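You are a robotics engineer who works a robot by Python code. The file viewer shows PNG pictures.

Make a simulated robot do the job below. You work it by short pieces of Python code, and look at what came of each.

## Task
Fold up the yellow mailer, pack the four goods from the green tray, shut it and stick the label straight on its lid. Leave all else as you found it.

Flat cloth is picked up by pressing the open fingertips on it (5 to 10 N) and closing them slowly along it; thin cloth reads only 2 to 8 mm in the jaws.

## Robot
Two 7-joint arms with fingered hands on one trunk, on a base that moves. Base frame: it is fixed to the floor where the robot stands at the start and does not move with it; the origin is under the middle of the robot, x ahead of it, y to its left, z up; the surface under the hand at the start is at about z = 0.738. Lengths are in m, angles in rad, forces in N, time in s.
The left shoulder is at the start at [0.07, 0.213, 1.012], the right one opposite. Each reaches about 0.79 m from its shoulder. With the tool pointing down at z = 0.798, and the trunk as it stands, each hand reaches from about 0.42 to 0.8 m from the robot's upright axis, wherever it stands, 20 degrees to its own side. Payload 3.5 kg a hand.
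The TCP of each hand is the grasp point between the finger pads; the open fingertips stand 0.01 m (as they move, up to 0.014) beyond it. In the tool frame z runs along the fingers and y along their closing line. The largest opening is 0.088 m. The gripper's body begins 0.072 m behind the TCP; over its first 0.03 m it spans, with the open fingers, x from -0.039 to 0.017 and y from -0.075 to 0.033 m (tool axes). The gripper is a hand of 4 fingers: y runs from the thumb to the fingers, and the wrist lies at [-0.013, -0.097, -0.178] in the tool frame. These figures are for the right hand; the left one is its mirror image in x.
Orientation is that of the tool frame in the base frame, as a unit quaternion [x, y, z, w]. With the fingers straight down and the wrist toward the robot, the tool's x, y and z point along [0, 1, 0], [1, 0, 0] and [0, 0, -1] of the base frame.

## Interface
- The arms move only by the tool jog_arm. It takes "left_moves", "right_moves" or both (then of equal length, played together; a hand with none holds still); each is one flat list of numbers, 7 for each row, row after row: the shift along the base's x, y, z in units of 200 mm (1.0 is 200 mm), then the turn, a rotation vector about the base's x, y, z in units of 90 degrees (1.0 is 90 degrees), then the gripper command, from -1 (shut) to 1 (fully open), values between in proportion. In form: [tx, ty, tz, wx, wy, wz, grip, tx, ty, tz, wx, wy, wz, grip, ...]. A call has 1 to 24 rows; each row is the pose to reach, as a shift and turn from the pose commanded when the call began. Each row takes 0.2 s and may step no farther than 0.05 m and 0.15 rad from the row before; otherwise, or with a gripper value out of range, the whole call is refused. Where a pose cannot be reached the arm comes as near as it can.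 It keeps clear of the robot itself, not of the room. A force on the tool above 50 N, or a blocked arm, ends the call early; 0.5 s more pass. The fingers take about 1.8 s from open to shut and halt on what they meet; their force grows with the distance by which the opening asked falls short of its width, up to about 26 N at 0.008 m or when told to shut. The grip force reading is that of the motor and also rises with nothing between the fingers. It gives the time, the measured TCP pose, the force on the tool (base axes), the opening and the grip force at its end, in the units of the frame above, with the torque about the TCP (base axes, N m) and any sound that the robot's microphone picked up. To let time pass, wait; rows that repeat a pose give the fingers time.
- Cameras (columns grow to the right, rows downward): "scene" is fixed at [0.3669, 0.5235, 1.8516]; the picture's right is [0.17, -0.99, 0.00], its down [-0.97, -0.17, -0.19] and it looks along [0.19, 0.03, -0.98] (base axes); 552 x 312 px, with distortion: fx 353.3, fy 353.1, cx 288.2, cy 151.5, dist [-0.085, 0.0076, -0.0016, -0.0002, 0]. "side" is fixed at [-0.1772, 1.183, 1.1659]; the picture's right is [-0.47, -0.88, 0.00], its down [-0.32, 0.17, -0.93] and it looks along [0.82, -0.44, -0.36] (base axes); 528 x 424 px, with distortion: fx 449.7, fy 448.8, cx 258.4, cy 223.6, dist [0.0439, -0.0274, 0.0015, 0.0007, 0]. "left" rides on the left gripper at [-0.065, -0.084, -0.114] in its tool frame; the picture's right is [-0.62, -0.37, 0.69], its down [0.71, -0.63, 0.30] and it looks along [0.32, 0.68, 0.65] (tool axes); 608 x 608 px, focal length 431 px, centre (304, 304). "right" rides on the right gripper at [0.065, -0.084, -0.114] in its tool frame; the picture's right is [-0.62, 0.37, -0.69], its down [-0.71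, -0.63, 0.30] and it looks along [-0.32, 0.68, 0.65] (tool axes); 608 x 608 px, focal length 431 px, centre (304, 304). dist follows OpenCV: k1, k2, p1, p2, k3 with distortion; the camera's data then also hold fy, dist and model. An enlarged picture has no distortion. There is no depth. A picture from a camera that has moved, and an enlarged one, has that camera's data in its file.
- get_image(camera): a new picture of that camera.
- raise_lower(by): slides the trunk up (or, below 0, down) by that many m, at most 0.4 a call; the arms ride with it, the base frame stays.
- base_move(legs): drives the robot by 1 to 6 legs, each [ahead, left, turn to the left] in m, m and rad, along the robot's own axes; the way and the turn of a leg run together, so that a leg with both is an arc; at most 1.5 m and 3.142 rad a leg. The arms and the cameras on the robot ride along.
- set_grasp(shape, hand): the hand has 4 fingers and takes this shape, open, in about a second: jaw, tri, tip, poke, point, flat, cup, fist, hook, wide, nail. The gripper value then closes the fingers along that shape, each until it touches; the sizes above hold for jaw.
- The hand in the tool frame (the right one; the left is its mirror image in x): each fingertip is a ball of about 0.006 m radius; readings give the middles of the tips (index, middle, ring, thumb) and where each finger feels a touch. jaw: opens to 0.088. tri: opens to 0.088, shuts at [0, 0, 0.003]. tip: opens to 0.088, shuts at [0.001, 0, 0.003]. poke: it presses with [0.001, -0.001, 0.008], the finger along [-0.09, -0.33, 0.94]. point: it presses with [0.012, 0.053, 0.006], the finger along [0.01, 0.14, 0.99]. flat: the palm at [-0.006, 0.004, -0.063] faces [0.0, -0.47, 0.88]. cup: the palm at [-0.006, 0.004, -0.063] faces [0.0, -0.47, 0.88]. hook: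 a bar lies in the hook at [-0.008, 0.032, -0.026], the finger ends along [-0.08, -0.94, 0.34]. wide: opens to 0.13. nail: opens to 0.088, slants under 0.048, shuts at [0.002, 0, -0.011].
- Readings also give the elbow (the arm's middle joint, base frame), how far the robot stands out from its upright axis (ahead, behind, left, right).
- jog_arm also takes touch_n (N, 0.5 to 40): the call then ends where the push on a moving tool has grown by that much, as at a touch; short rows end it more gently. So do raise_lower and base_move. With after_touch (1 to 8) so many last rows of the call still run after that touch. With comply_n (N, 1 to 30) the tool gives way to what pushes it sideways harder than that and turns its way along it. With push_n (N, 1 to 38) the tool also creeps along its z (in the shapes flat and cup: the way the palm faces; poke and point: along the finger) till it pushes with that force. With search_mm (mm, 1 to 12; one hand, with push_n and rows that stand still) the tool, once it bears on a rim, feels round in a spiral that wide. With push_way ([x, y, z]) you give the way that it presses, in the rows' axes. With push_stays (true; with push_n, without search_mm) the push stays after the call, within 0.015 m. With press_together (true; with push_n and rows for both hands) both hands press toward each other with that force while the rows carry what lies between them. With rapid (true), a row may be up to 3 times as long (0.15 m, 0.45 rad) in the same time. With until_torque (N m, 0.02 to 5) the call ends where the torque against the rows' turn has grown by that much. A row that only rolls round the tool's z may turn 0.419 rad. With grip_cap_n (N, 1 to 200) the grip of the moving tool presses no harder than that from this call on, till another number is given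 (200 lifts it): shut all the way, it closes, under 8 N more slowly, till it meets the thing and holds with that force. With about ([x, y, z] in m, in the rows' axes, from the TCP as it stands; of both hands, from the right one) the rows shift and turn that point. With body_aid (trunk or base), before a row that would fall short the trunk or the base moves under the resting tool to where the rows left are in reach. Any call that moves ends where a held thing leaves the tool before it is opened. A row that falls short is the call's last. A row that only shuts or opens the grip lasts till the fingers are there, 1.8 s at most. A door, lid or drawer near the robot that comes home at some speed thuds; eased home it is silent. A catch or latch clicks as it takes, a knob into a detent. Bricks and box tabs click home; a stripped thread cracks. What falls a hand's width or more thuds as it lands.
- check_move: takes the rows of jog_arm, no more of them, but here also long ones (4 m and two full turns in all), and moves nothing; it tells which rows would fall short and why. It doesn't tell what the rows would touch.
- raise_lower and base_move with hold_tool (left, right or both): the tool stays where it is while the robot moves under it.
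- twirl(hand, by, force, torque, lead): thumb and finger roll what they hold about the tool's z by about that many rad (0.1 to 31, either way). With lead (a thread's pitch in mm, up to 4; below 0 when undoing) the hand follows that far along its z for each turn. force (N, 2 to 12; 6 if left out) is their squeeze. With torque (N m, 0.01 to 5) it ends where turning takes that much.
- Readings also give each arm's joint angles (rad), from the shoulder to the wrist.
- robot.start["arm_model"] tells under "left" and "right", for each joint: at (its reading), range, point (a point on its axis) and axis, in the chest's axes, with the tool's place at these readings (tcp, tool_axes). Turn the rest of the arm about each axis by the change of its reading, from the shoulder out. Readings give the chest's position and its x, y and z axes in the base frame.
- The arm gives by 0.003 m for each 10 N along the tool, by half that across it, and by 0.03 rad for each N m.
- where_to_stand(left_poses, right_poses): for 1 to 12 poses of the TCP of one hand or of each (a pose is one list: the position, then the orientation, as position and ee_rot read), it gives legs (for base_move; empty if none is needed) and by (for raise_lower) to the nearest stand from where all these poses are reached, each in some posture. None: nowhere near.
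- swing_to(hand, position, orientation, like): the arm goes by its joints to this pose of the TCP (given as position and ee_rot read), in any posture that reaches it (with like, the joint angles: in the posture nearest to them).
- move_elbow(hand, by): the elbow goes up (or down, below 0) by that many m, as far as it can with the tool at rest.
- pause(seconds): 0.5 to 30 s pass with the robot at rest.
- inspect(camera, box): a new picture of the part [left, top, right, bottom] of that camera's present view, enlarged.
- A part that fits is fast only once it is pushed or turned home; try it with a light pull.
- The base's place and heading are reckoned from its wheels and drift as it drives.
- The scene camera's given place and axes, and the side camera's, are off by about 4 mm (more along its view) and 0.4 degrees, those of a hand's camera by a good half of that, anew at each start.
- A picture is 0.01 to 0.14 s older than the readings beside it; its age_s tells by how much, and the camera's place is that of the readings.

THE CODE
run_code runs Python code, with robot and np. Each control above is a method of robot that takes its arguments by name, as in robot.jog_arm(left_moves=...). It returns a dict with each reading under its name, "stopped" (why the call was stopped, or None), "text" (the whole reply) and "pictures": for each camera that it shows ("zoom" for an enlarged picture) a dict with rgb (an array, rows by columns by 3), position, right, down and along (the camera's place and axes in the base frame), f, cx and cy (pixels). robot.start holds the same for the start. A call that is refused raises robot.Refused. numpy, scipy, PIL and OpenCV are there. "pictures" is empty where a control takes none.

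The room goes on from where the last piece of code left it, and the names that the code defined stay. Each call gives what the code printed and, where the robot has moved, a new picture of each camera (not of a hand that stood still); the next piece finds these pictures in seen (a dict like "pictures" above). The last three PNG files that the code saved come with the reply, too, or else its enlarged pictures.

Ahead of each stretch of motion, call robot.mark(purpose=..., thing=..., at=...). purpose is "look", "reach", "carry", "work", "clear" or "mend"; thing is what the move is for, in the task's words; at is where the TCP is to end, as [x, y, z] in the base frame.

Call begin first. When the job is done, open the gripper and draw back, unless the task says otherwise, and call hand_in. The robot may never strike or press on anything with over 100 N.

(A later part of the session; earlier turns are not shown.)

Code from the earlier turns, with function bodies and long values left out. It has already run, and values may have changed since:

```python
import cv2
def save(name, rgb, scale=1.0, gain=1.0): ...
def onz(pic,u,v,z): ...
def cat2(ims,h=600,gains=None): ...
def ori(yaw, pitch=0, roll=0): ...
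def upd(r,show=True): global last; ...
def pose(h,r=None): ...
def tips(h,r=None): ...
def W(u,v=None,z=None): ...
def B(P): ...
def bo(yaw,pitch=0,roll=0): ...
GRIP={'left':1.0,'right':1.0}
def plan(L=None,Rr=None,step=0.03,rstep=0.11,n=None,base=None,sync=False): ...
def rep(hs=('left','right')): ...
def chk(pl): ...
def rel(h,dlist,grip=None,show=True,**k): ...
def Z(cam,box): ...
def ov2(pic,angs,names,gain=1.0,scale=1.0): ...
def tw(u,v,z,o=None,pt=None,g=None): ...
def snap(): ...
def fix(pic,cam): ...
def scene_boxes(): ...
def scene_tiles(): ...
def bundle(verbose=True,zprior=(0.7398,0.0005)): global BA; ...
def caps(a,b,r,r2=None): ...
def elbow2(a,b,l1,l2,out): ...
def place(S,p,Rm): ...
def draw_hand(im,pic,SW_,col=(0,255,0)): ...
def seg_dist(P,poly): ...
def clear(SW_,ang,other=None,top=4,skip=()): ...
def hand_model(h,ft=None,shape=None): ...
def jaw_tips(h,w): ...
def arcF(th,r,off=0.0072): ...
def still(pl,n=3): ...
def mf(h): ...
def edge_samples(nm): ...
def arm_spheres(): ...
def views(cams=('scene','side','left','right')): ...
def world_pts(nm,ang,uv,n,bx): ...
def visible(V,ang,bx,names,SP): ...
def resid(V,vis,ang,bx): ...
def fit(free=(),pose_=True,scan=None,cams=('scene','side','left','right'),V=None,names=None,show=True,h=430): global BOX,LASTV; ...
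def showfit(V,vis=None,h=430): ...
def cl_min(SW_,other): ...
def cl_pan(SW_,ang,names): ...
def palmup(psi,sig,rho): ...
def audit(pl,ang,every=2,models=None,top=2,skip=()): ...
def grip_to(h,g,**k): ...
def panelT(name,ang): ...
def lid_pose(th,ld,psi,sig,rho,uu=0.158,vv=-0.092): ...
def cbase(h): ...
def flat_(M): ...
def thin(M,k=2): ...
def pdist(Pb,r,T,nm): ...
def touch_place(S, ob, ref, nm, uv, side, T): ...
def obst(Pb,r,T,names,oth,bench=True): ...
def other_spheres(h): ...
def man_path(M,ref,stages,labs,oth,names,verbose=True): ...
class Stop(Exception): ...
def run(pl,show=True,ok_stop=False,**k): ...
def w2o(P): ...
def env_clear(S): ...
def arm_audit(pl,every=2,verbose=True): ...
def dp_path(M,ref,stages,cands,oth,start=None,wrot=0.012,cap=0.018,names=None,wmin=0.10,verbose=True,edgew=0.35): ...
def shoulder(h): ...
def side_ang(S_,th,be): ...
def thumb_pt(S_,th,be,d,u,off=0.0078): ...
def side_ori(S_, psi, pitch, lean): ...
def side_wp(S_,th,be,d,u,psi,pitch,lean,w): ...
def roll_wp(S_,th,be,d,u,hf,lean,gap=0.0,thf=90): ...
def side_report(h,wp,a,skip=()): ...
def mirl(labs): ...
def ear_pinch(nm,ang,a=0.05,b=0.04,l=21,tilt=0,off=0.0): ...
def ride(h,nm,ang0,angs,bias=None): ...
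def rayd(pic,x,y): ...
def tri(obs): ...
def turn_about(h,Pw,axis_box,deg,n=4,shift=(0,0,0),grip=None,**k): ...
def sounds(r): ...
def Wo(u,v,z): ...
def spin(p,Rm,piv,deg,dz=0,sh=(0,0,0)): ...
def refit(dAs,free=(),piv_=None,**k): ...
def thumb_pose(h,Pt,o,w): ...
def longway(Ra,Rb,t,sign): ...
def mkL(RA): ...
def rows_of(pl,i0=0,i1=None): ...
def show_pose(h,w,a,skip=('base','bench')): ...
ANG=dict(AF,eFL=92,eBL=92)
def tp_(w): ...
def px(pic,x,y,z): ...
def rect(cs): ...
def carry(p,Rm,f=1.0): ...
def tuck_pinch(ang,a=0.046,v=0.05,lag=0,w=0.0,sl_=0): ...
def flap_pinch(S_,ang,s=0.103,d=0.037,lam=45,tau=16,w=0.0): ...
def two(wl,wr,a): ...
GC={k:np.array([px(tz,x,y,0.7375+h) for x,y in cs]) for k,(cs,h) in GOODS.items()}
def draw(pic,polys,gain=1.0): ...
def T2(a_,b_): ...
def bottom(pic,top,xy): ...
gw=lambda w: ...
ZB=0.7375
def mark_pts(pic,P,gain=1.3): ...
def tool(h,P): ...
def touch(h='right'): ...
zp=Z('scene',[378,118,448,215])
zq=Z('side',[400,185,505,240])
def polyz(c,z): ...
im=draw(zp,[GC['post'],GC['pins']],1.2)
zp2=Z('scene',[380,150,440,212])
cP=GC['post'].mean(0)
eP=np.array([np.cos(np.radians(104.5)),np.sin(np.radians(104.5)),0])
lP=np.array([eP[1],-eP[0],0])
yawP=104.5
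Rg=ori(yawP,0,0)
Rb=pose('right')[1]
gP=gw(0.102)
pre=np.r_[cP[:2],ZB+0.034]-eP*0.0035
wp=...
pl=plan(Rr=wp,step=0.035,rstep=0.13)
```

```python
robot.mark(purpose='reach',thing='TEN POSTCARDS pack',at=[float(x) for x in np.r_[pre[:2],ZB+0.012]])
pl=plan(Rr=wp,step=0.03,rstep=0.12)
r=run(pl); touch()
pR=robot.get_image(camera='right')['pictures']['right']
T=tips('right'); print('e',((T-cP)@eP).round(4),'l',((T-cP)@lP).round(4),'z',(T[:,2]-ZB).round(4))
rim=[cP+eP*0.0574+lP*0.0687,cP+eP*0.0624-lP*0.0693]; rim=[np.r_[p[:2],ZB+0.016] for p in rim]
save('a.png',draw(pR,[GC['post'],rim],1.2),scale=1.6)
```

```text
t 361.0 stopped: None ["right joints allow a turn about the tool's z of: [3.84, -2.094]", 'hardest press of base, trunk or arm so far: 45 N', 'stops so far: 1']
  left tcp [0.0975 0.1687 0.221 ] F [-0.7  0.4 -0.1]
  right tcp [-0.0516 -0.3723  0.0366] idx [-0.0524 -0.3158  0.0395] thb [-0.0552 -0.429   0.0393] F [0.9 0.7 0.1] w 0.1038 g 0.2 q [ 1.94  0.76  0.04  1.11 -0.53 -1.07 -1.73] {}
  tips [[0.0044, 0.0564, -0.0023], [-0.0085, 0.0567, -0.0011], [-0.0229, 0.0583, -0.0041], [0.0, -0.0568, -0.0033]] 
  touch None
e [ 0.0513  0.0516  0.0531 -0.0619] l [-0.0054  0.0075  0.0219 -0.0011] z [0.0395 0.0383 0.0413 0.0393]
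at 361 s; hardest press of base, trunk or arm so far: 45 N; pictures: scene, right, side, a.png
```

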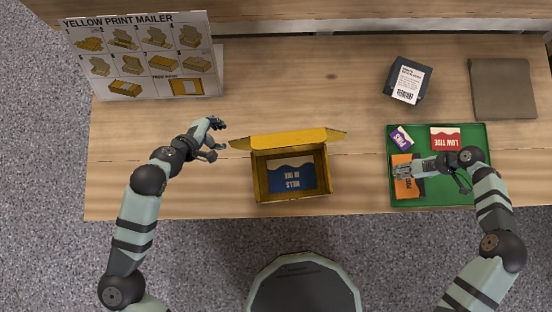

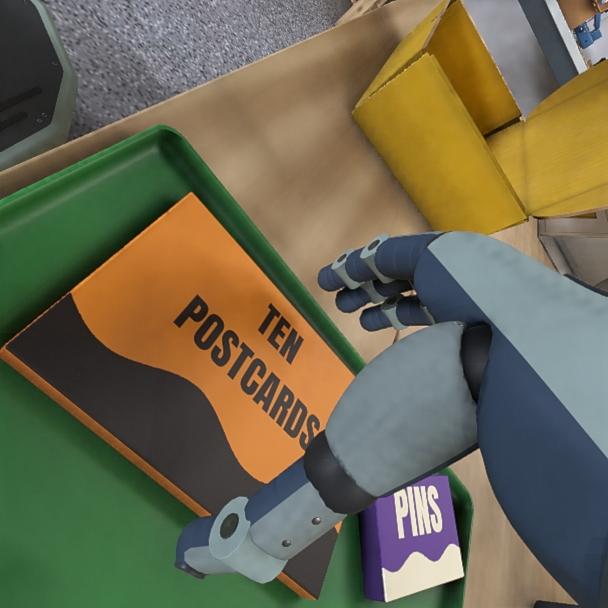

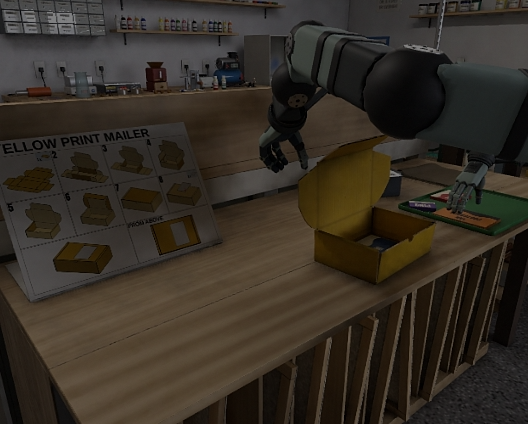

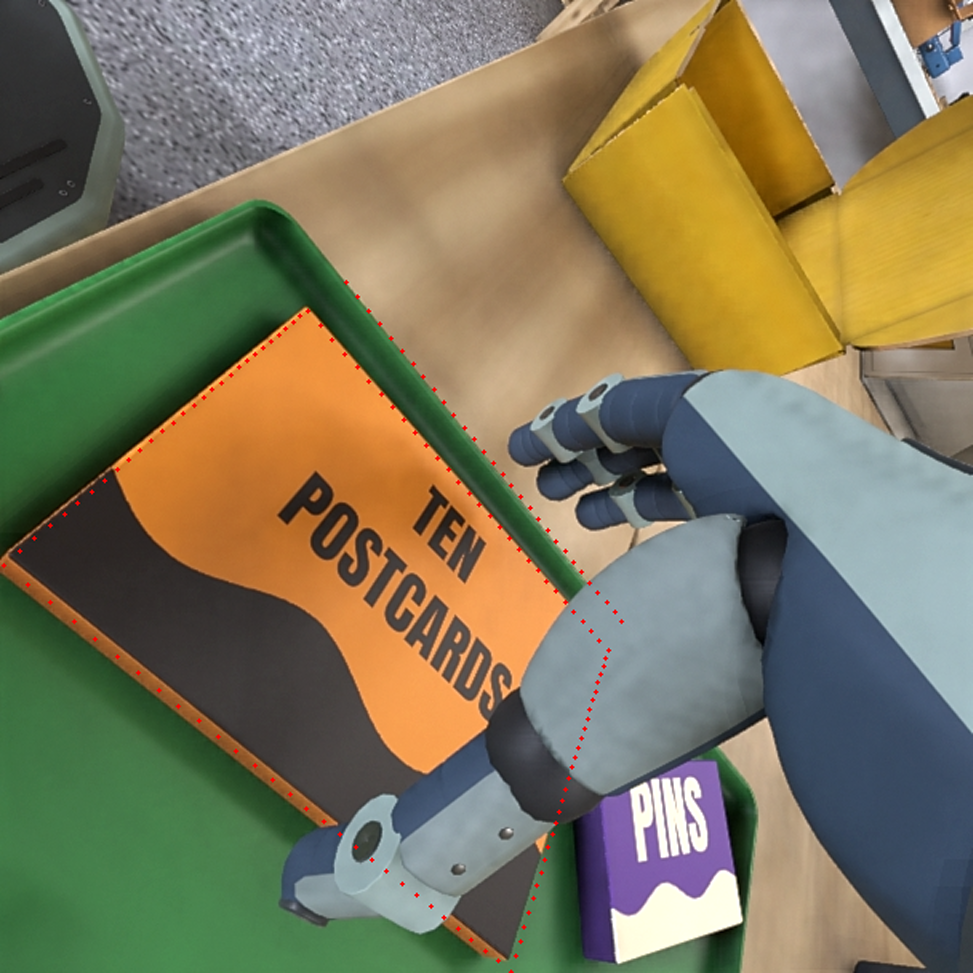

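```python
for (x,y) in ((346,292),(450,423),(575,574)):
    for z in (0.016,0.014):
        P=onz(pR,x/1.6,y/1.6,ZB+z); print(z,((P-cP)@eP).round(4),((P-cP)@lP).round(4),end=' | ')
    print()
p0,Rg_=pose('right'); e0=(p0-cP)@eP; print('e0',e0)
def PP(e,z,l=0.001): return np.r_[cP[:2],ZB+z]+eP*e+lP*l
Rg=ori(yawP,0.3,0)
pl=plan(Rr=[(PP(-0.0045,0.024),Rg)],n=1); r=run(pl,show=False)
pl=plan(Rr=[(PP(-0.005,0.0175),Rg),(PP(-0.0075,0.0135),Rg),(PP(-0.0105,0.0115),Rg)],n=5)
r=run(pl,ok_stop=True,touch_n=4); touch()
T=tips('right'); print('e',((T-cP)@eP).round(4),'l',((T-cP)@lP).round(4),'z',(T[:,2]-ZB).round(4))
zc=Z('side',[420,180,505,235]); save('a.png',cat2([zc],h=600,gains=[2.6]))
```

```text
0.016 0.0597 -0.0673 | 0.014 0.062 -0.0673 | 
0.016 0.057 -0.021 | 0.014 0.0592 -0.0203 | 
0.016 0.0553 0.0429 | 0.014 0.0575 0.0445 | 
e0 -0.005112257320076804
t 363.8 stopped: None ["right joints allow a turn about the tool's z of: [3.84, -2.269]", 'hardest press of base, trunk or arm so far: 45 N', 'stops so far: 1']
  left tcp [0.0977 0.1689 0.2207] F [0.  0.1 0. ]
  right tcp [-0.0494 -0.3793  0.0104] idx [-0.0511 -0.3221  0.0131] thb [-0.0531 -0.436   0.0133] F [-0.4  0.5  0.7] w 0.1031 g 0.0 q [ 1.82  0.77  0.11  1.01 -0.53 -1.08 -1.74] {}
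  tips [[0.0055, 0.057, -0.0023], [-0.0085, 0.0567, -0.0011], [-0.0229, 0.0583, -0.0041], [0.0, -0.0568, -0.0033]] 
  touch None
e [ 0.045   0.0447  0.0462 -0.0688] l [-0.0038  0.0102  0.0247  0.0015] z [0.0131 0.0118 0.0148 0.0133]
at 364 s; hardest press of base, trunk or arm so far: 45 N; pictures: scene, right, side, a.png
```

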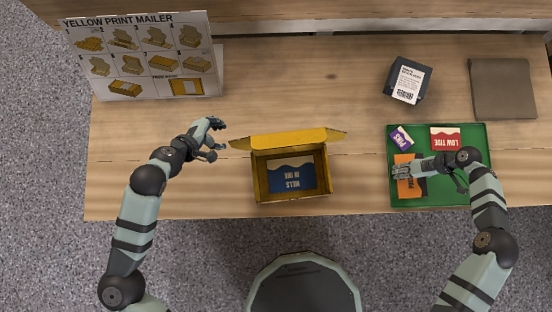

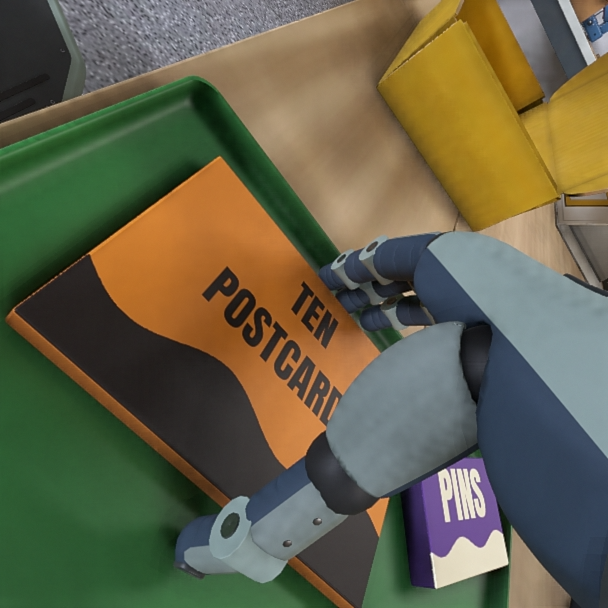

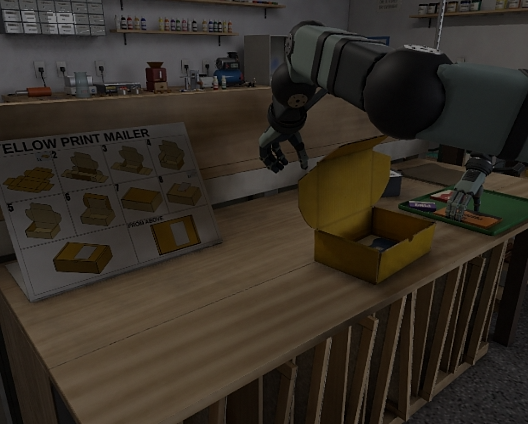

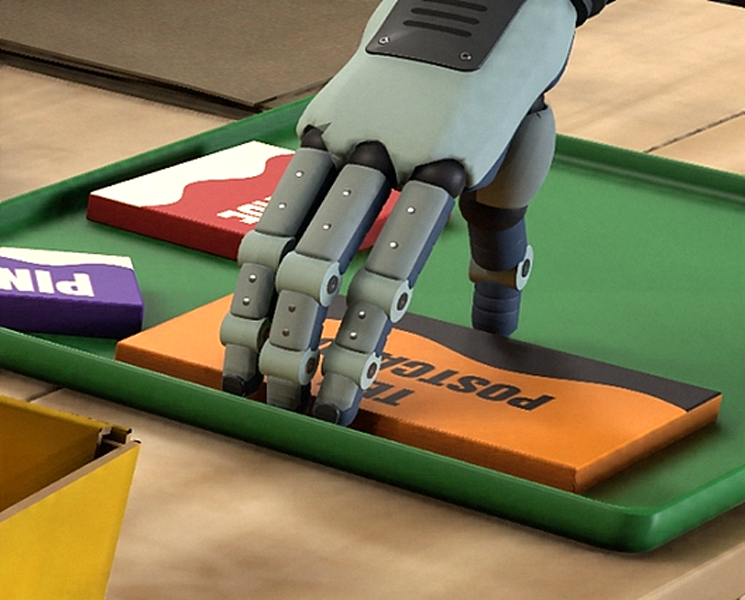

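```python
def squeeze(h,cap=8,dz=0.001,n=5,gmin=None):
    r=robot.jog_arm(**{h+'_moves':[0,0,dz/0.2,0,0,0,-1]*n},grip_cap_n=cap); upd(r,False); GRIP[h]=-1
    for k in range(3):
        if last[h+'_grasp_force']>(gmin or 0.8*cap): break
        r=robot.pause(seconds=0.5); upd(r,False)
    rep([h]); touch(h); return last[h+'_grasp_force']>(gmin or 0.8*cap)
ok=squeeze('right',8,0.001)
print((tips('right')[:,2]-ZB).round(4))
if ok and last['right_gripper_width']>0.086:
    robot.mark(purpose='carry',thing='TEN POSTCARDS pack',at=[float(x) for x in W(0.003,0.0,0.021)])
    r=rel('right',[(0,0,0.003),(0,-0.001,0.007),(0,-0.001,0.012),(0,-0.001,0.018)]); touch()
    zc=Z('side',[420,180,505,235]); save('a.png',cat2([zc],h=600,gains=[2.6]))
```

```text
t 365.6 stopped: None ['hardest press of base, trunk or arm so far: 45 N', 'stops so far: 1']
  left tcp [0.0971 0.1701 0.2217] F [-0.1 -0.1 -0.5]
  right tcp [-0.0483 -0.3783  0.0142] idx [-0.0503 -0.3264  0.0136] thb [-0.0516 -0.435   0.0156] F [-0.7 -1.1  4. ] w 0.0931 g 8.3 q [ 1.83  0.77  0.11  1.01 -0.54 -1.09 -1.74] {'right_touch': [None, [-0.0087, 0.0479, 0.007], None, [0.0004, -0.0512, -0.0003]]}
  tips [[0.0053, 0.0517, 0.001], [-0.009, 0.0477, 0.003], [-0.0233, 0.0508, 0.0002], [-0.0004, -0.0568, -0.0019]] 
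  touch [None, [-0.0087, 0.0479, 0.007], None, [0.0004, -0.0512, -0.0003]]
[0.0136 0.0116 0.0144 0.0156]
t 367.1 stopped: stopped in row 4 (right hand): the held thing left the tool; the commanded pose is now the measured one ["right joints allow a turn about the tool's z of: [3.84, -2.269]", 'hardest press of base, trunk or arm so far: 45 N', 'stops so far: 1', 'stopped in row 4 (right hand): the held thing left the tool; the commanded pose is now the measured one']
  left tcp [0.0975 0.1697 0.2217] F [-1.  -0.2  0.9]
  right tcp [-0.049  -0.3802  0.0253] idx [-0.0514 -0.3387  0.0217] thb [-0.0516 -0.4246  0.022 ] F [ 0.4  0.1 -0.2] w 0.0726 g 0.1 q [ 1.87  0.77  0.09  1.02 -0.54 -1.1  -1.73] {}
  tips [[0.0051, 0.0412, 0.0038], [-0.0089, 0.0376, 0.0045], [-0.0228, 0.0458, 0.0007], [-0.0004, -0.0445, 0.0031]] 
  touch None
at 367 s; hardest press of base, trunk or arm so far: 45 N; pictures: scene, right, side, a.png
```

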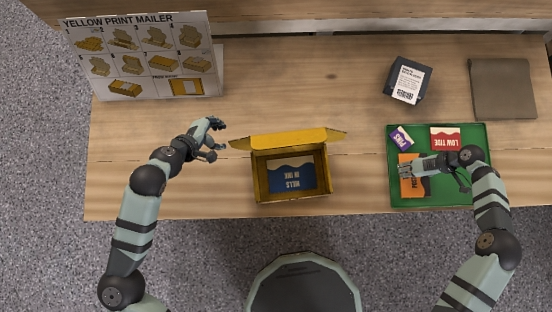

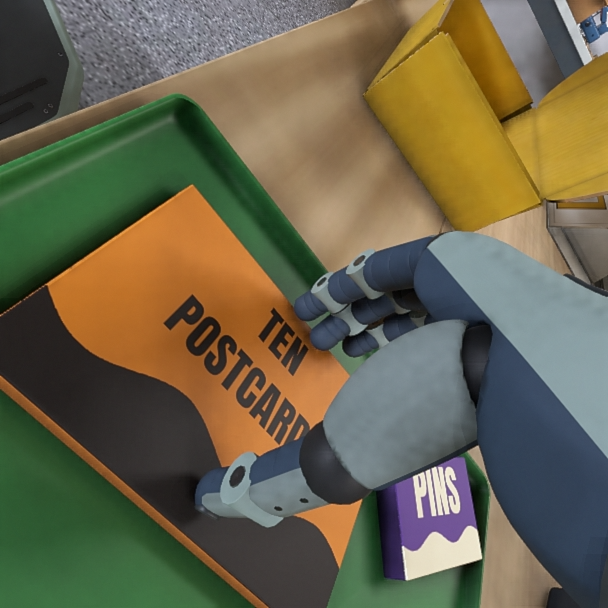

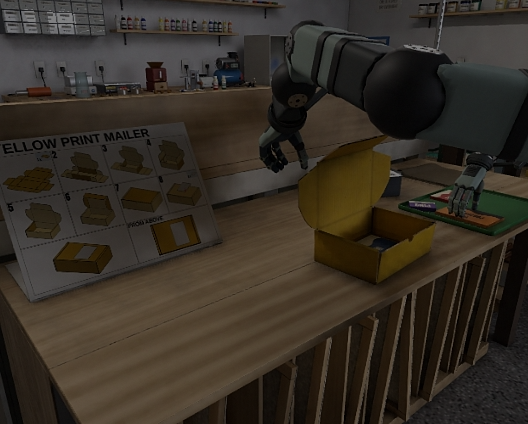

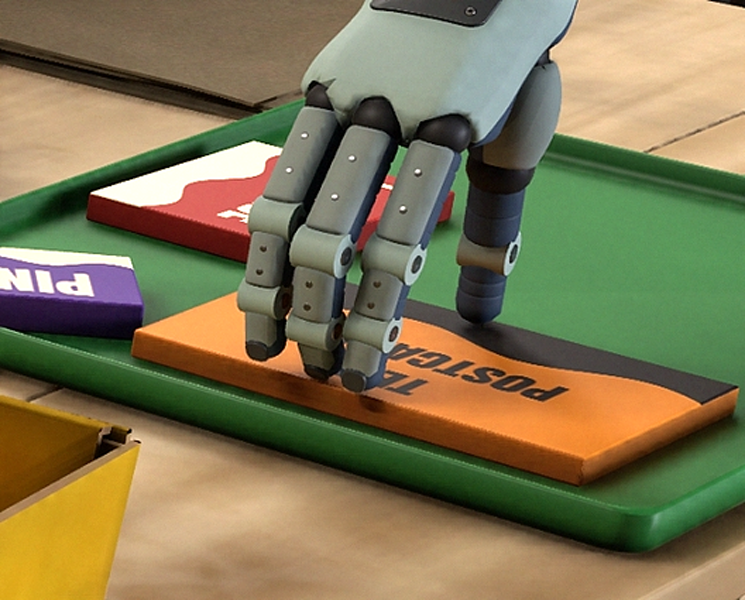

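```python
pR=robot.get_image(camera='right')['pictures']['right']
z1=Z('right',[150,150,240,240]); z2=Z('right',[0,290,150,440]); z3=Z('right',[190,498,380,608]); zp2=Z('scene',[380,150,440,212])
print(z3['rgb'].shape)
save('a.png',cat2([z1,z2,z3],h=608,gains=[1.2,1.4,1.4]))
save('b.png',cv2.resize(np.clip(zp2['rgb']*1.3,0,255).astype(np.uint8),None,fx=3,fy=3,interpolation=cv2.INTER_CUBIC))
```

```text
(608, 608, 3)
at 369 s; hardest press of base, trunk or arm so far: 45 N; pictures: a.png, b.png
```

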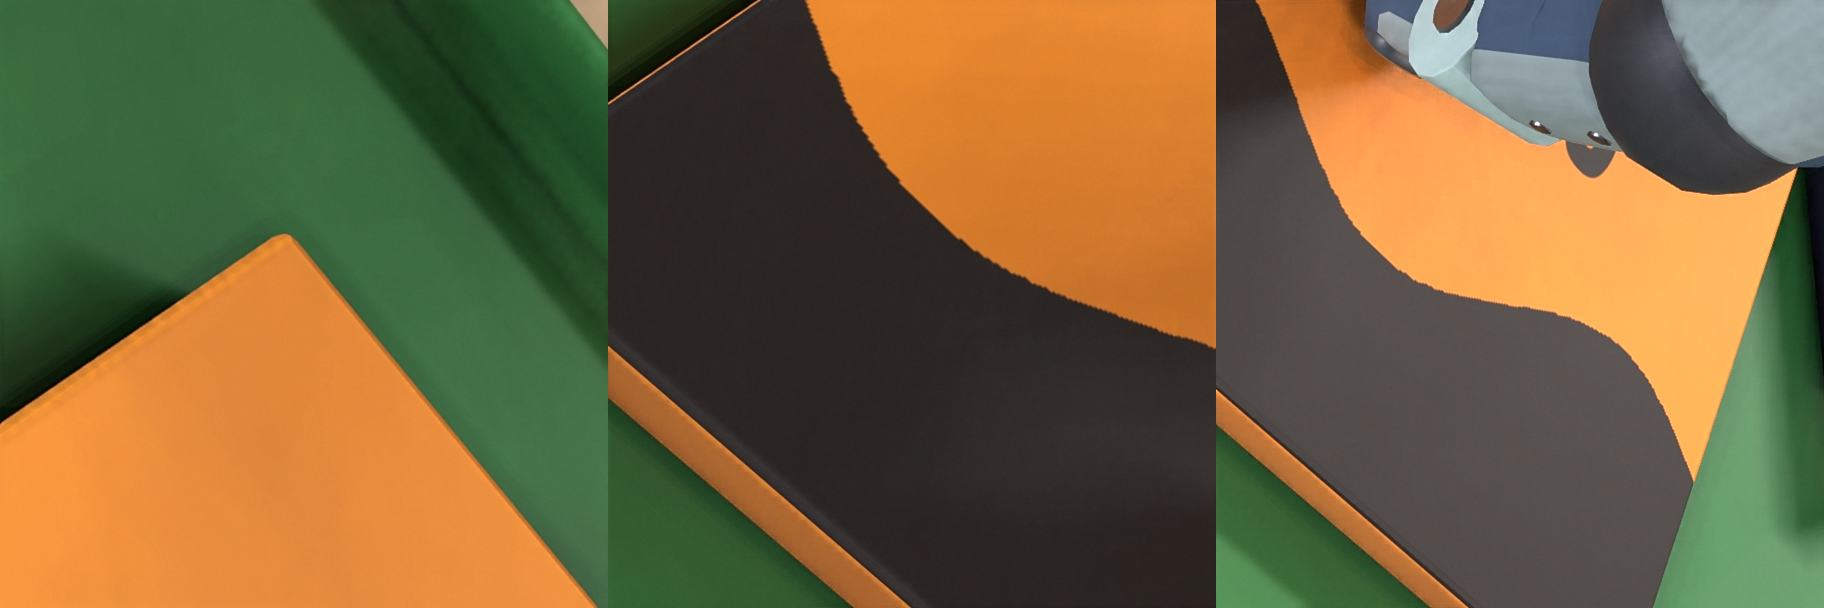

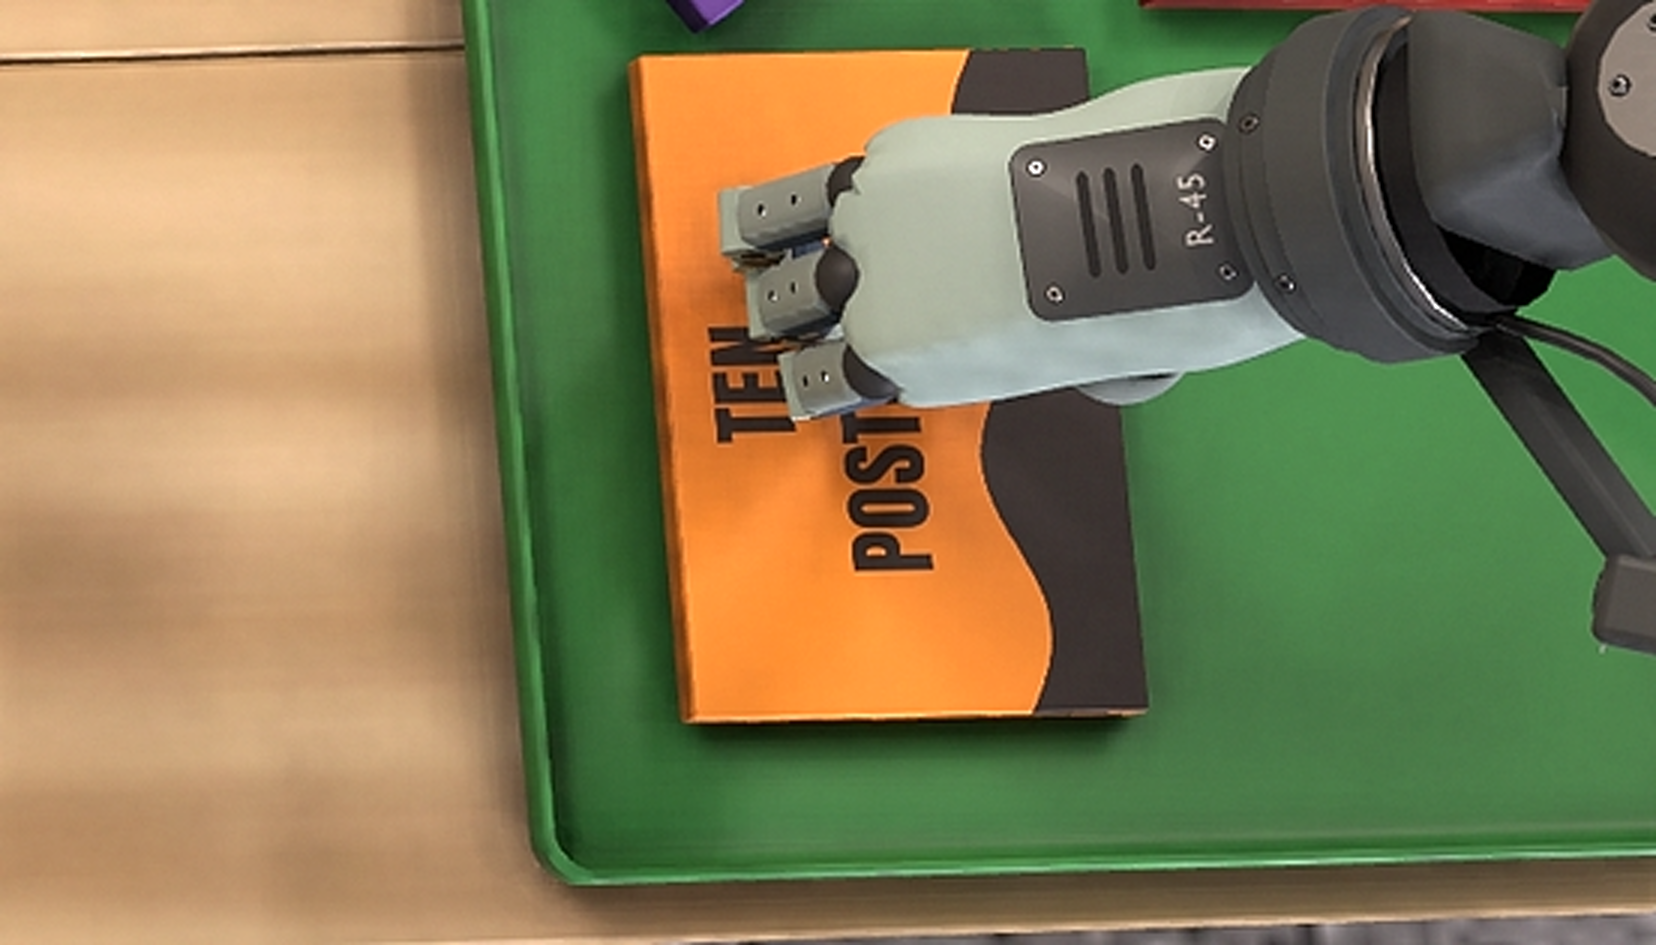

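```python
zt=ZB+0.012
C=np.array([onz(zp2,x/3,y/3,zt) for x,y in ((640,58),(1085,47),(1149,708),(694,716))]); print(C)
c2=C.mean(0); d=(C[0]-C[1])+(C[3]-C[2]); yaw2=np.degrees(np.arctan2(d[1],d[0])); d=(C[0]-C[3])+(C[1]-C[2]); print(c2,yaw2,np.degrees(np.arctan2(d[1],d[0]))+90)
yaw2=(yaw2+np.degrees(np.arctan2(d[1],d[0]))+90)/2
e2=np.array([np.cos(np.radians(yaw2)),np.sin(np.radians(yaw2)),0]); l2=np.array([e2[1],-e2[0],0])
for nm,pic,x,y in (('FL',z1,287,232),('Ledge',z1,596,606),('Redge1',z2,1,346),('Redge2',z2,303,606),('Redge3',z3,1,389),('Redge4',z3,253,606),('Bedge',z3,440,600),('Fedge',z2,1,103)):
    for z in (0.012,0.013):
        P=onz(pic,x,y,ZB+z); print(nm,z,((P-c2)@e2).round(4),((P-c2)@l2).round(4),end=' | ')
    print()
```

```text
[[0.6287 0.2121 0.7495]
 [0.6486 0.1196 0.7495]
 [0.512  0.0911 0.7495]
 [0.4928 0.1836 0.7495]]
[0.5705 0.1516 0.7495] 101.96246491125068 101.8029256855411
FL 0.012 0.0493 -0.0731 | FL 0.013 0.0482 -0.073 | 
Ledge 0.012 0.0493 -0.0453 | Ledge 0.013 0.0483 -0.0454 | 
Redge1 0.012 -0.0463 -0.0622 | Redge1 0.013 -0.0466 -0.0622 | 
Redge2 0.012 -0.0463 -0.0379 | Redge2 0.013 -0.0466 -0.0381 | 
Redge3 0.012 -0.0465 0.007 | Redge3 0.013 -0.0468 0.0065 | 
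Redge4 0.012 -0.0466 0.0439 | Redge4 0.013 -0.0469 0.043 | 
Bedge 0.012 -0.0341 0.0679 | Bedge 0.013 -0.0345 0.0669 | 
Fedge 0.012 -0.0359 -0.0737 | Fedge 0.013 -0.0362 -0.0736 |
at 369 s; hardest press of base, trunk or arm so far: 45 N; pictures: none, as the robot has not moved
```

```python
def P2(e,z,l=-0.002): return np.r_[c2[:2],ZB+z]+e2*e+l2*l
Rg=ori(yaw2,2.5,0)
robot.mark(purpose='mend',thing='TEN POSTCARDS pack',at=[float(x) for x in P2(0.002,0.009)])
GRIP['right']=gw(0.102)
pl=plan(Rr=[(P2(0.002,0.026),Rg,gw(0.102))],n=3); r=run(pl,show=False,ok_stop=True)
for k in range(3):
    if last['right_gripper_width']>0.099: break
    r=robot.pause(seconds=0.5); upd(r,False)
rep(['right']); T=tips('right'); print('e',((T-c2)@e2).round(4),'l',((T-c2)@l2).round(4),'z',(T[:,2]-ZB).round(4))
eT=(T-c2)@e2
if eT[:3].min()>0.055 and eT[3]<-0.053:
    pl=plan(Rr=[(P2(0.002,0.006),Rg)],n=6); r=run(pl,ok_stop=True,touch_n=2.5); touch()
    T=tips('right'); print('e',((T-c2)@e2).round(4),'l',((T-c2)@l2).round(4),'z',(T[:,2]-ZB).round(4))
```

```text
t 371.5 stopped: None ['hardest press of base, trunk or arm so far: 45 N', 'stops so far: 1']
  left tcp [0.0973 0.1697 0.2218] F [ 0.3  0.3 -0.5]
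  right tcp [-0.0502 -0.3844  0.0252] idx [-0.0494 -0.3282  0.029 ] thb [-0.0566 -0.4411  0.0247] F [ 0.7 -0.7  0.7] w 0.1018 g 0.1 q [ 1.86  0.81  0.12  1.03 -0.54 -1.1  -1.72] {}
e [ 0.0593  0.0607  0.0604 -0.0537] l [-0.005   0.0091  0.0234  0.0002] z [0.029  0.0287 0.0325 0.0247]
t 373.5 stopped: stopped in row 6 (right hand): the force on the tool changed by as much as was asked; the commanded pose now lies on the row's line, as far along as the tool got ["right joints allow a turn about the tool's z of: [3.84, -2.269]", 'hardest press of base, trunk or arm so far: 45 N', 'stops so far: 1', "stopped in row 6 (right hand): the force on the tool changed by as much as was asked; the commanded pose now lies on the row's line, as far along as the tool got"]
  left tcp [0.0971 0.1698 0.2217] F [0.5 1.1 0. ]
  right tcp [-0.0529 -0.3859  0.0088] idx [-0.0521 -0.3296  0.0125] thb [-0.0596 -0.4431  0.0096] F [0. 1. 1.] w 0.1018 g 0.1 q [ 1.81  0.81  0.14  1.   -0.55 -1.08 -1.72] {'right_touch': [None, None, None, [0.0002, -0.0575, 0.0031]]}
  tips [[0.0053, 0.0561, -0.0014], [-0.0088, 0.0575, -0.0009], [-0.0231, 0.0574, -0.0047], [0.0005, -0.0575, -0.0031]] 
  touch [None, None, None, [0.0002, -0.0575, 0.0031]]
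e [ 0.0576  0.059   0.0588 -0.056 ] l [-0.0075  0.0066  0.0209 -0.0026] z [0.0125 0.012  0.0158 0.0096]
at 374 s; hardest press of base, trunk or arm so far: 45 N; pictures: scene, right, side
```

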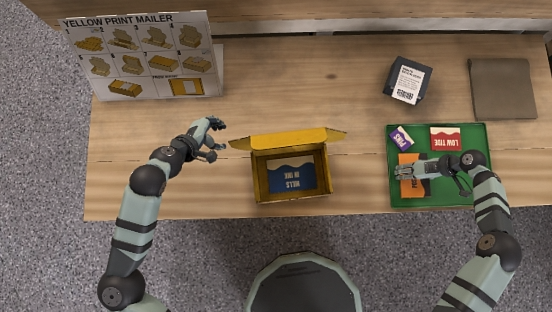

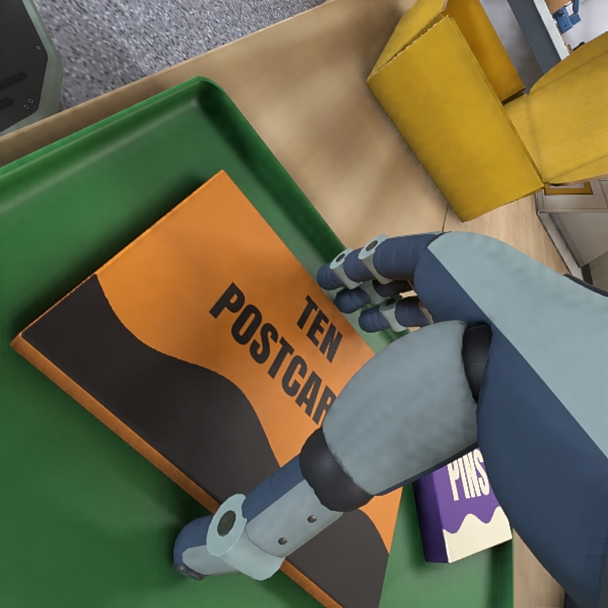

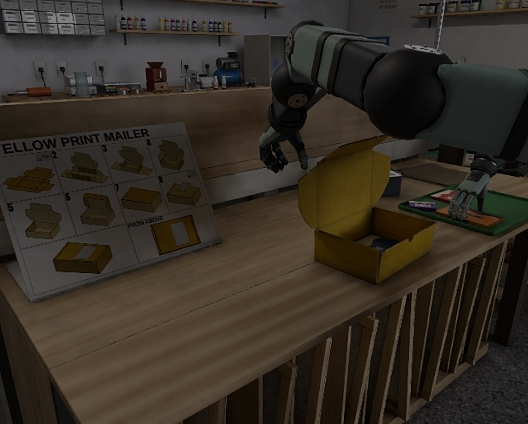

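```python
ok=squeeze('right',8,0.0,n=6)
T=tips('right'); print('e',((T-c2)@e2).round(4),'z',(T[:,2]-ZB).round(4))
zc=Z('side',[420,180,505,235]); za=Z('right',[280,220,420,360]); zb=Z('right',[150,468,290,608]); save('a.png',cat2([zc,za,zb],h=520,gains=[2.6,1.3,1.3]))
```

```text
t 375.3 stopped: None ["right joints allow a turn about the tool's z of: [3.84, -2.269]", 'hardest press of base, trunk or arm so far: 45 N', 'stops so far: 1']
  left tcp [0.097  0.1698 0.2219] F [ 0.2  0.2 -1. ]
  right tcp [-0.0548 -0.3861  0.0103] idx [-0.0544 -0.3358  0.0107] thb [-0.0602 -0.4404  0.0081] F [ 0.5 -0.7  4.2] w 0.0912 g 8.1 q [ 1.81  0.81  0.15  1.   -0.55 -1.1  -1.72] {'right_touch': [[0.0052, 0.0453, 0.0003], [-0.0097, 0.048, 0.0048], [-0.0228, 0.0464, -0.0003], [0.0005, -0.0502, -0.0017]]}
  tips [[0.005, 0.05, 0.0017], [-0.0085, 0.0492, 0.0031], [-0.0222, 0.0509, -0.0002], [-0.0004, -0.0546, 0.0]] 
  touch [[0.0052, 0.0453, 0.0003], [-0.0097, 0.048, 0.0048], [-0.0228, 0.0464, -0.0003], [0.0005, -0.0502, -0.0017]]
e [ 0.0511  0.0504  0.0521 -0.0534] z [0.0107 0.0092 0.0125 0.0081]
at 375 s; hardest press of base, trunk or arm so far: 45 N; pictures: scene, right, side, a.png
```

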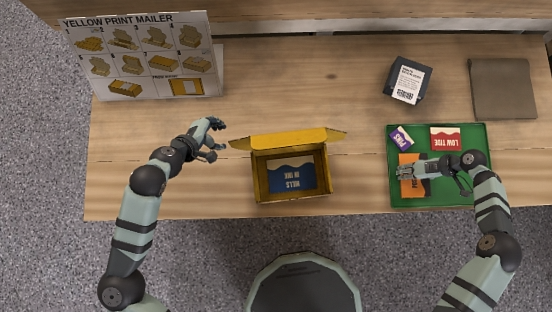

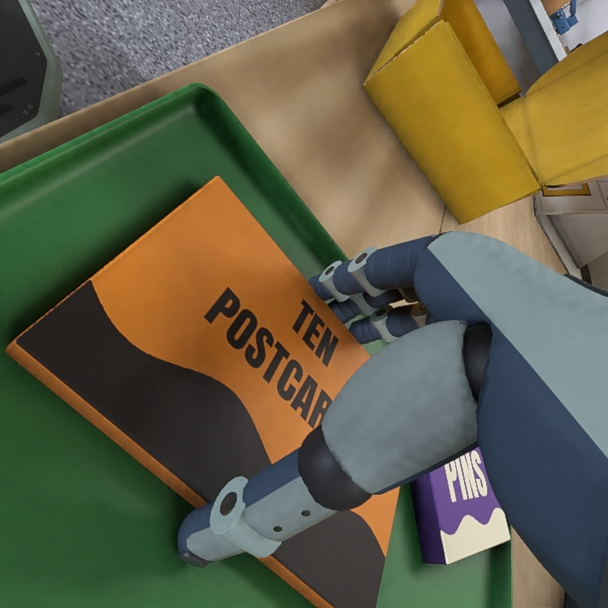

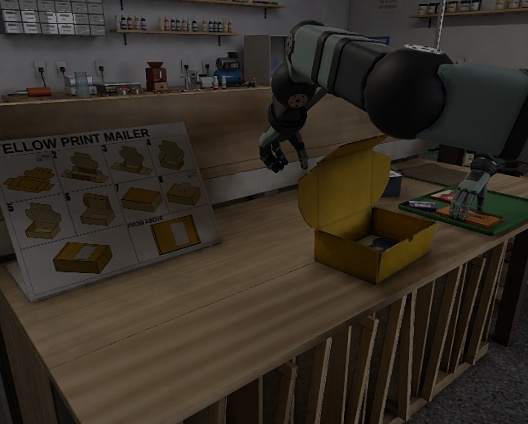

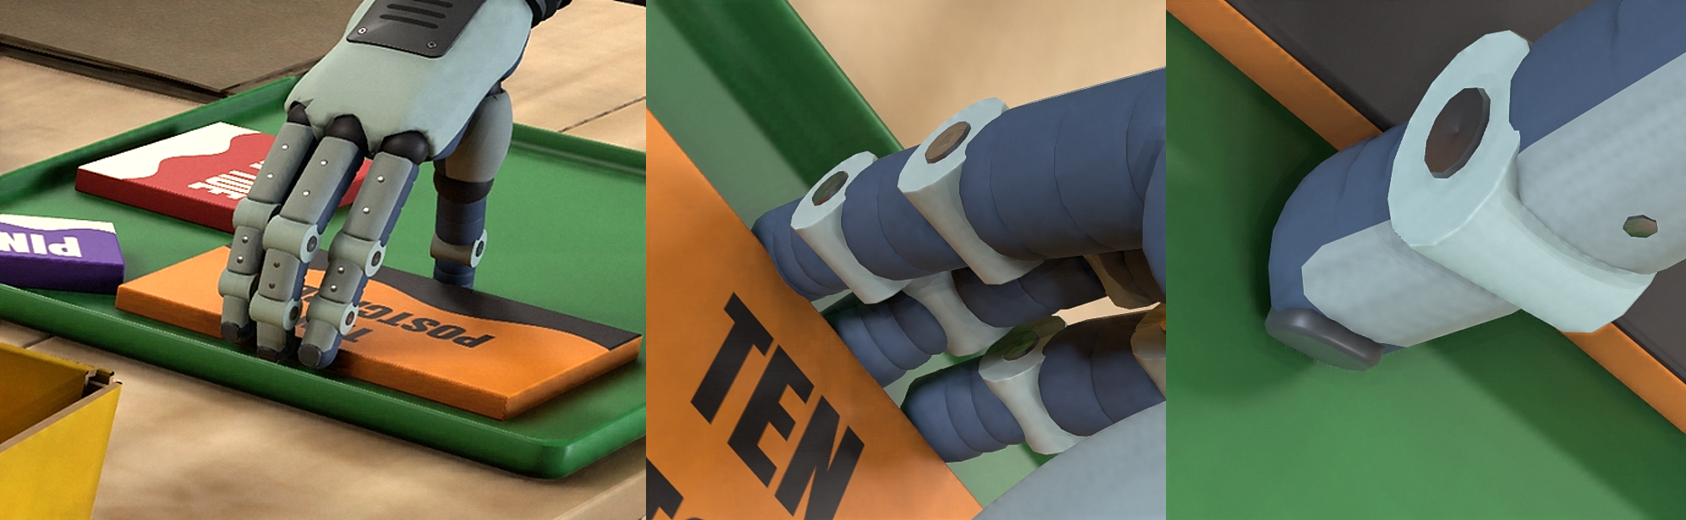

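```python
robot.mark(purpose='carry',thing='TEN POSTCARDS pack',at=[float(x) for x in W(0.002,0.0,0.019)])
r=rel('right',[(0,0,0.003),(0,0,0.007),(0,0,0.013),(0,0,0.021)]); touch()
def held(h='right',n=3):
    t=last.get(h+'_touch') or [None]*4
    return last[h+'_grasp_force']>5 and t[3] is not None and sum(x is not None for x in t)>=n and not last['stopped']
if held():
    p0,R0c=pose('right'); Rb=bo(0,2.5,0); b0=B(p0)
    wp=[(W(b0[0],b0[1]+0.005,0.062),ori(yaw2-6,2.5,0)),(W(-0.05,-0.33,0.092),ori(yaw2-28,2.5,0)),(W(-0.042,-0.22,0.104),ori(yaw2-66,2.5,0)),(W(-0.028,-0.12,0.102),Rb),(W(-0.012,-0.04,0.10),Rb),(W(0.001,0.0,0.090),Rb)]
    pl=plan(Rr=wp,step=0.026,rstep=0.11); c=chk(pl); print(c)
    if 'every row' in c:
        r=run(pl); touch()
        zs=Z('scene',[215,115,355,215]); zd=Z('side',[290,120,470,290]); save('a.png',cat2([zs,zd],h=560,gains=[1.2,2.2]))
```

```text
t 376.7 stopped: None ["right joints allow a turn about the tool's z of: [3.84, -2.269]", 'hardest press of base, trunk or arm so far: 45 N', 'stops so far: 1']
  left tcp [0.0974 0.1697 0.2218] F [ 1.7  0.3 -0.1]
  right tcp [-0.0541 -0.3869  0.0299] idx [-0.0541 -0.3354  0.0306] thb [-0.0596 -0.4412  0.0274] F [-0.2 -0.3 -0.3] w 0.0909 g 8.1 q [ 1.88  0.82  0.1   1.03 -0.55 -1.11 -1.7 ] {'right_touch': [[0.0052, 0.046, 0.0009], [-0.009, 0.0461, 0.0035], [-0.0222, 0.0465, -0.0006], [-0.0003, -0.05, -0.003]]}
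  tips [[0.0056, 0.0512, 0.0016], [-0.0085, 0.0492, 0.0031], [-0.0221, 0.0501, 0.0008], [-0.0004, -0.0546, 0.0]] 
  touch [[0.0052, 0.046, 0.0009], [-0.009, 0.0461, 0.0035], [-0.0222, 0.0465, -0.0006], [-0.0003, -0.05, -0.003]]
N=20 every row is in reach
t 381.7 stopped: None ["right joints allow a turn about the tool's z of: [0.524, -2.443]", 'hardest press of base, trunk or arm so far: 45 N', 'stops so far: 1']
  left tcp [0.0968 0.171  0.221 ] F [-0.2  0.7 -0.4]
  right tcp [ 0.0029 -0.002   0.091 ] idx [0.0535 0.0044 0.0913] thb [-0.0517 -0.0025  0.0887] F [ 0.5  0.4 -0.2] w 0.0906 g 7.9 q [ 2.23 -0.19  0.55  1.71  0.57  0.14  0.27] {'right_touch': [[0.006, 0.0455, 0.0006], [-0.0085, 0.0459, 0.0033], [-0.0243, 0.0459, 0.0015], [-0.0009, -0.0496, -0.0029]]}
  tips [[0.0064, 0.0506, 0.0018], [-0.0085, 0.0492, 0.0031], [-0.0233, 0.0502, -0.0004], [-0.0004, -0.0546, 0.0]] 
  touch [[0.006, 0.0455, 0.0006], [-0.0085, 0.0459, 0.0033], [-0.0243, 0.0459, 0.0015], [-0.0009, -0.0496, -0.0029]]
at 382 s; hardest press of base, trunk or arm so far: 45 N; pictures: scene, right, side, a.png
```

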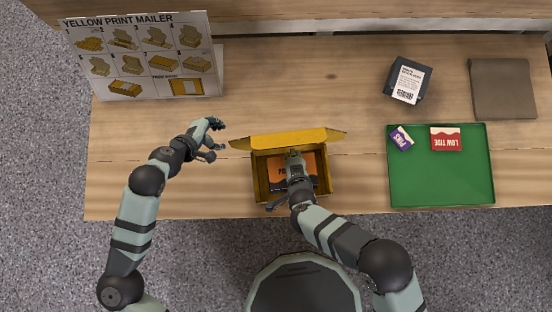

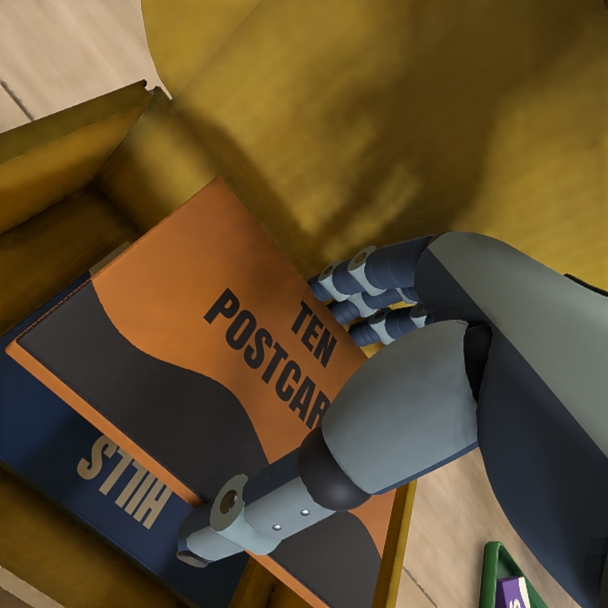

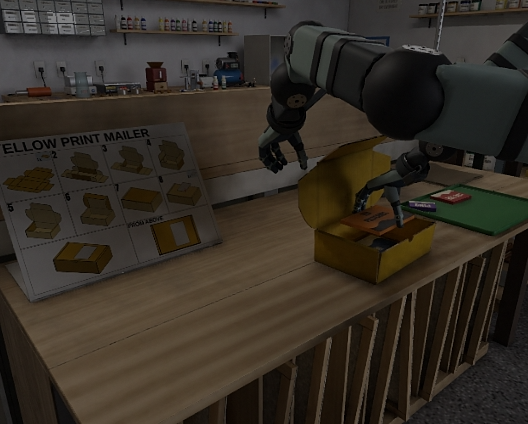

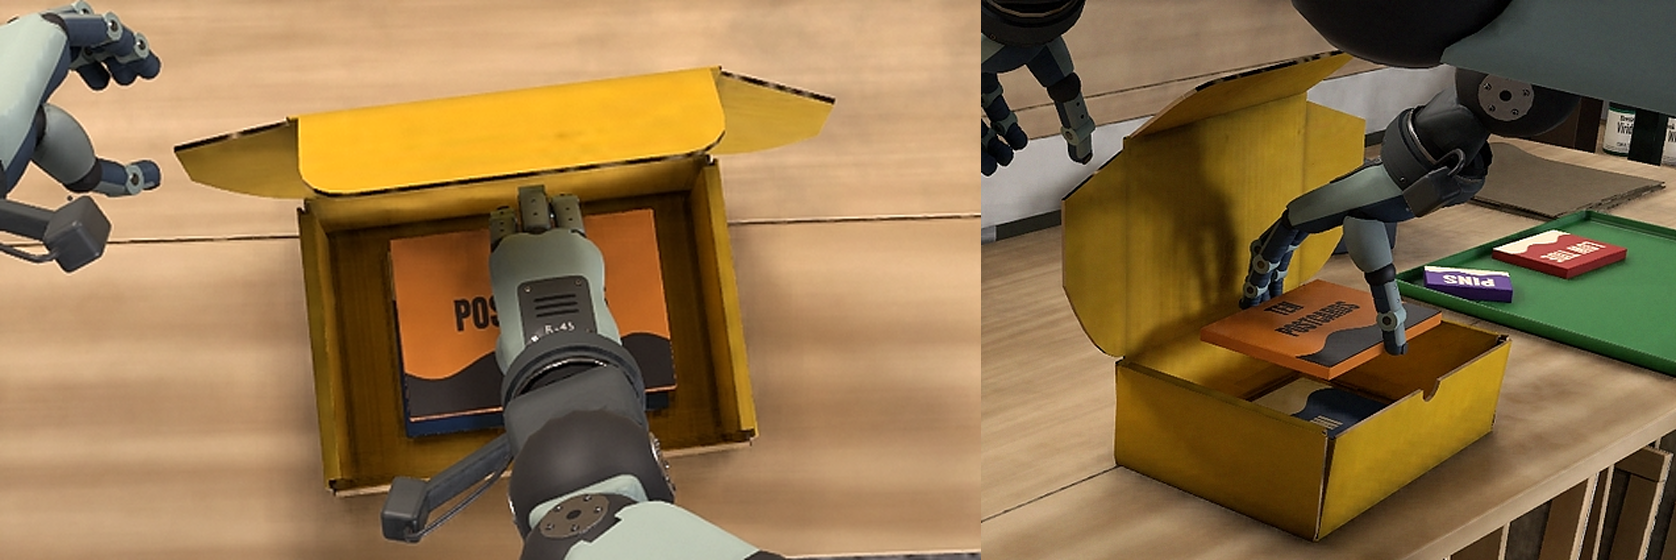

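```python
rep(['right'])
b=B(pose('right')[0])
if held() and b[2]>0.08 and abs(b[0])<0.01 and abs(b[1])<0.01:
    robot.mark(purpose='carry',thing='TEN POSTCARDS pack',at=[float(x) for x in W(0.004,0.0,0.019)])
    Rb=bo(0,2.3,0)
    pl=plan(Rr=[(W(0.003,0.0,0.075),Rb),(W(0.003,0.0,0.028),Rb)],step=0.018); r=run(pl,show=False)
    pl=plan(Rr=[(W(0.003,0.0,0.014),Rb)],n=4); r=run(pl,ok_stop=True,touch_n=2.5); touch()
    if B(pose('right')[0])[2]<0.023:
        robot.mark(purpose='clear',thing='TEN POSTCARDS pack',at=[float(x) for x in W(0.0,0.0,0.10)])
        r=grip_to('right',gw(0.101)); touch()
```

```text
t 381.7 stopped: None ["right joints allow a turn about the tool's z of: [0.524, -2.443]", 'hardest press of base, trunk or arm so far: 45 N', 'stops so far: 1']
  left tcp [0.0968 0.171  0.221 ] F [-0.2  0.7 -0.4]
  right tcp [ 0.0029 -0.002   0.091 ] idx [0.0535 0.0044 0.0913] thb [-0.0517 -0.0025  0.0887] F [ 0.5  0.4 -0.2] w 0.0906 g 7.9 q [ 2.23 -0.19  0.55  1.71  0.57  0.14  0.27] {'right_touch': [[0.006, 0.0455, 0.0006], [-0.0085, 0.0459, 0.0033], [-0.0243, 0.0459, 0.0015], [-0.0009, -0.0496, -0.0029]]}
t 384.5 stopped: stopped in row 4 (right hand): the force on the tool changed by as much as was asked; the commanded pose now lies on the row's line, as far along as the tool got ["right joints allow a turn about the tool's z of: [0.873, -2.269]", 'hardest press of base, trunk or arm so far: 45 N', 'stops so far: 1', "stopped in row 4 (right hand): the force on the tool changed by as much as was asked; the commanded pose now lies on the row's line, as far along as the tool got"]
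  left tcp [0.0966 0.171  0.2209] F [-0.2  0.7  0.9]
  right tcp [0.0049 0.0014 0.0223] idx [0.0547 0.0067 0.0211] thb [-0.0496  0.0009  0.0204] F [-0.3 -0.9  0. ] w 0.0909 g 8.3 q [ 2.01 -0.19  0.55  1.6   0.6   0.27  0.22] {'right_touch': [[0.005, 0.0457, 0.0001], [-0.0088, 0.0465, 0.0022], [-0.0231, 0.046, -0.0002], [-0.0003, -0.0495, -0.002]]}
  tips [[0.0052, 0.0497, 0.0029], [-0.0085, 0.0492, 0.0031], [-0.023, 0.0499, 0.0008], [-0.0004, -0.0546, 0.0]] 
  touch [[0.005, 0.0457, 0.0001], [-0.0088, 0.0465, 0.0022], [-0.0231, 0.046, -0.0002], [-0.0003, -0.0495, -0.002]]
t 386.0 stopped: None ["right joints allow a turn about the tool's z of: [0.873, -2.269]", 'hardest press of base, trunk or arm so far: 45 N', 'stops so far: 1']
  left tcp [0.0968 0.1711 0.221 ] F [-0.   0.2 -1. ]
  right tcp [0.0048 0.0013 0.0219] idx [0.0606 0.0065 0.0256] thb [-0.0534  0.0009  0.0216] F [-0.2 -0.3  0. ] w 0.1012 g 0.0 q [ 2.01 -0.19  0.55  1.6   0.6   0.26  0.22] {}
  tips [[0.0051, 0.0559, -0.002], [-0.0092, 0.0559, -0.0002], [-0.0234, 0.0565, -0.0032], [-0.0003, -0.0582, -0.0015]] 
  touch None
at 386 s; hardest press of base, trunk or arm so far: 45 N; pictures: scene, right, side
```

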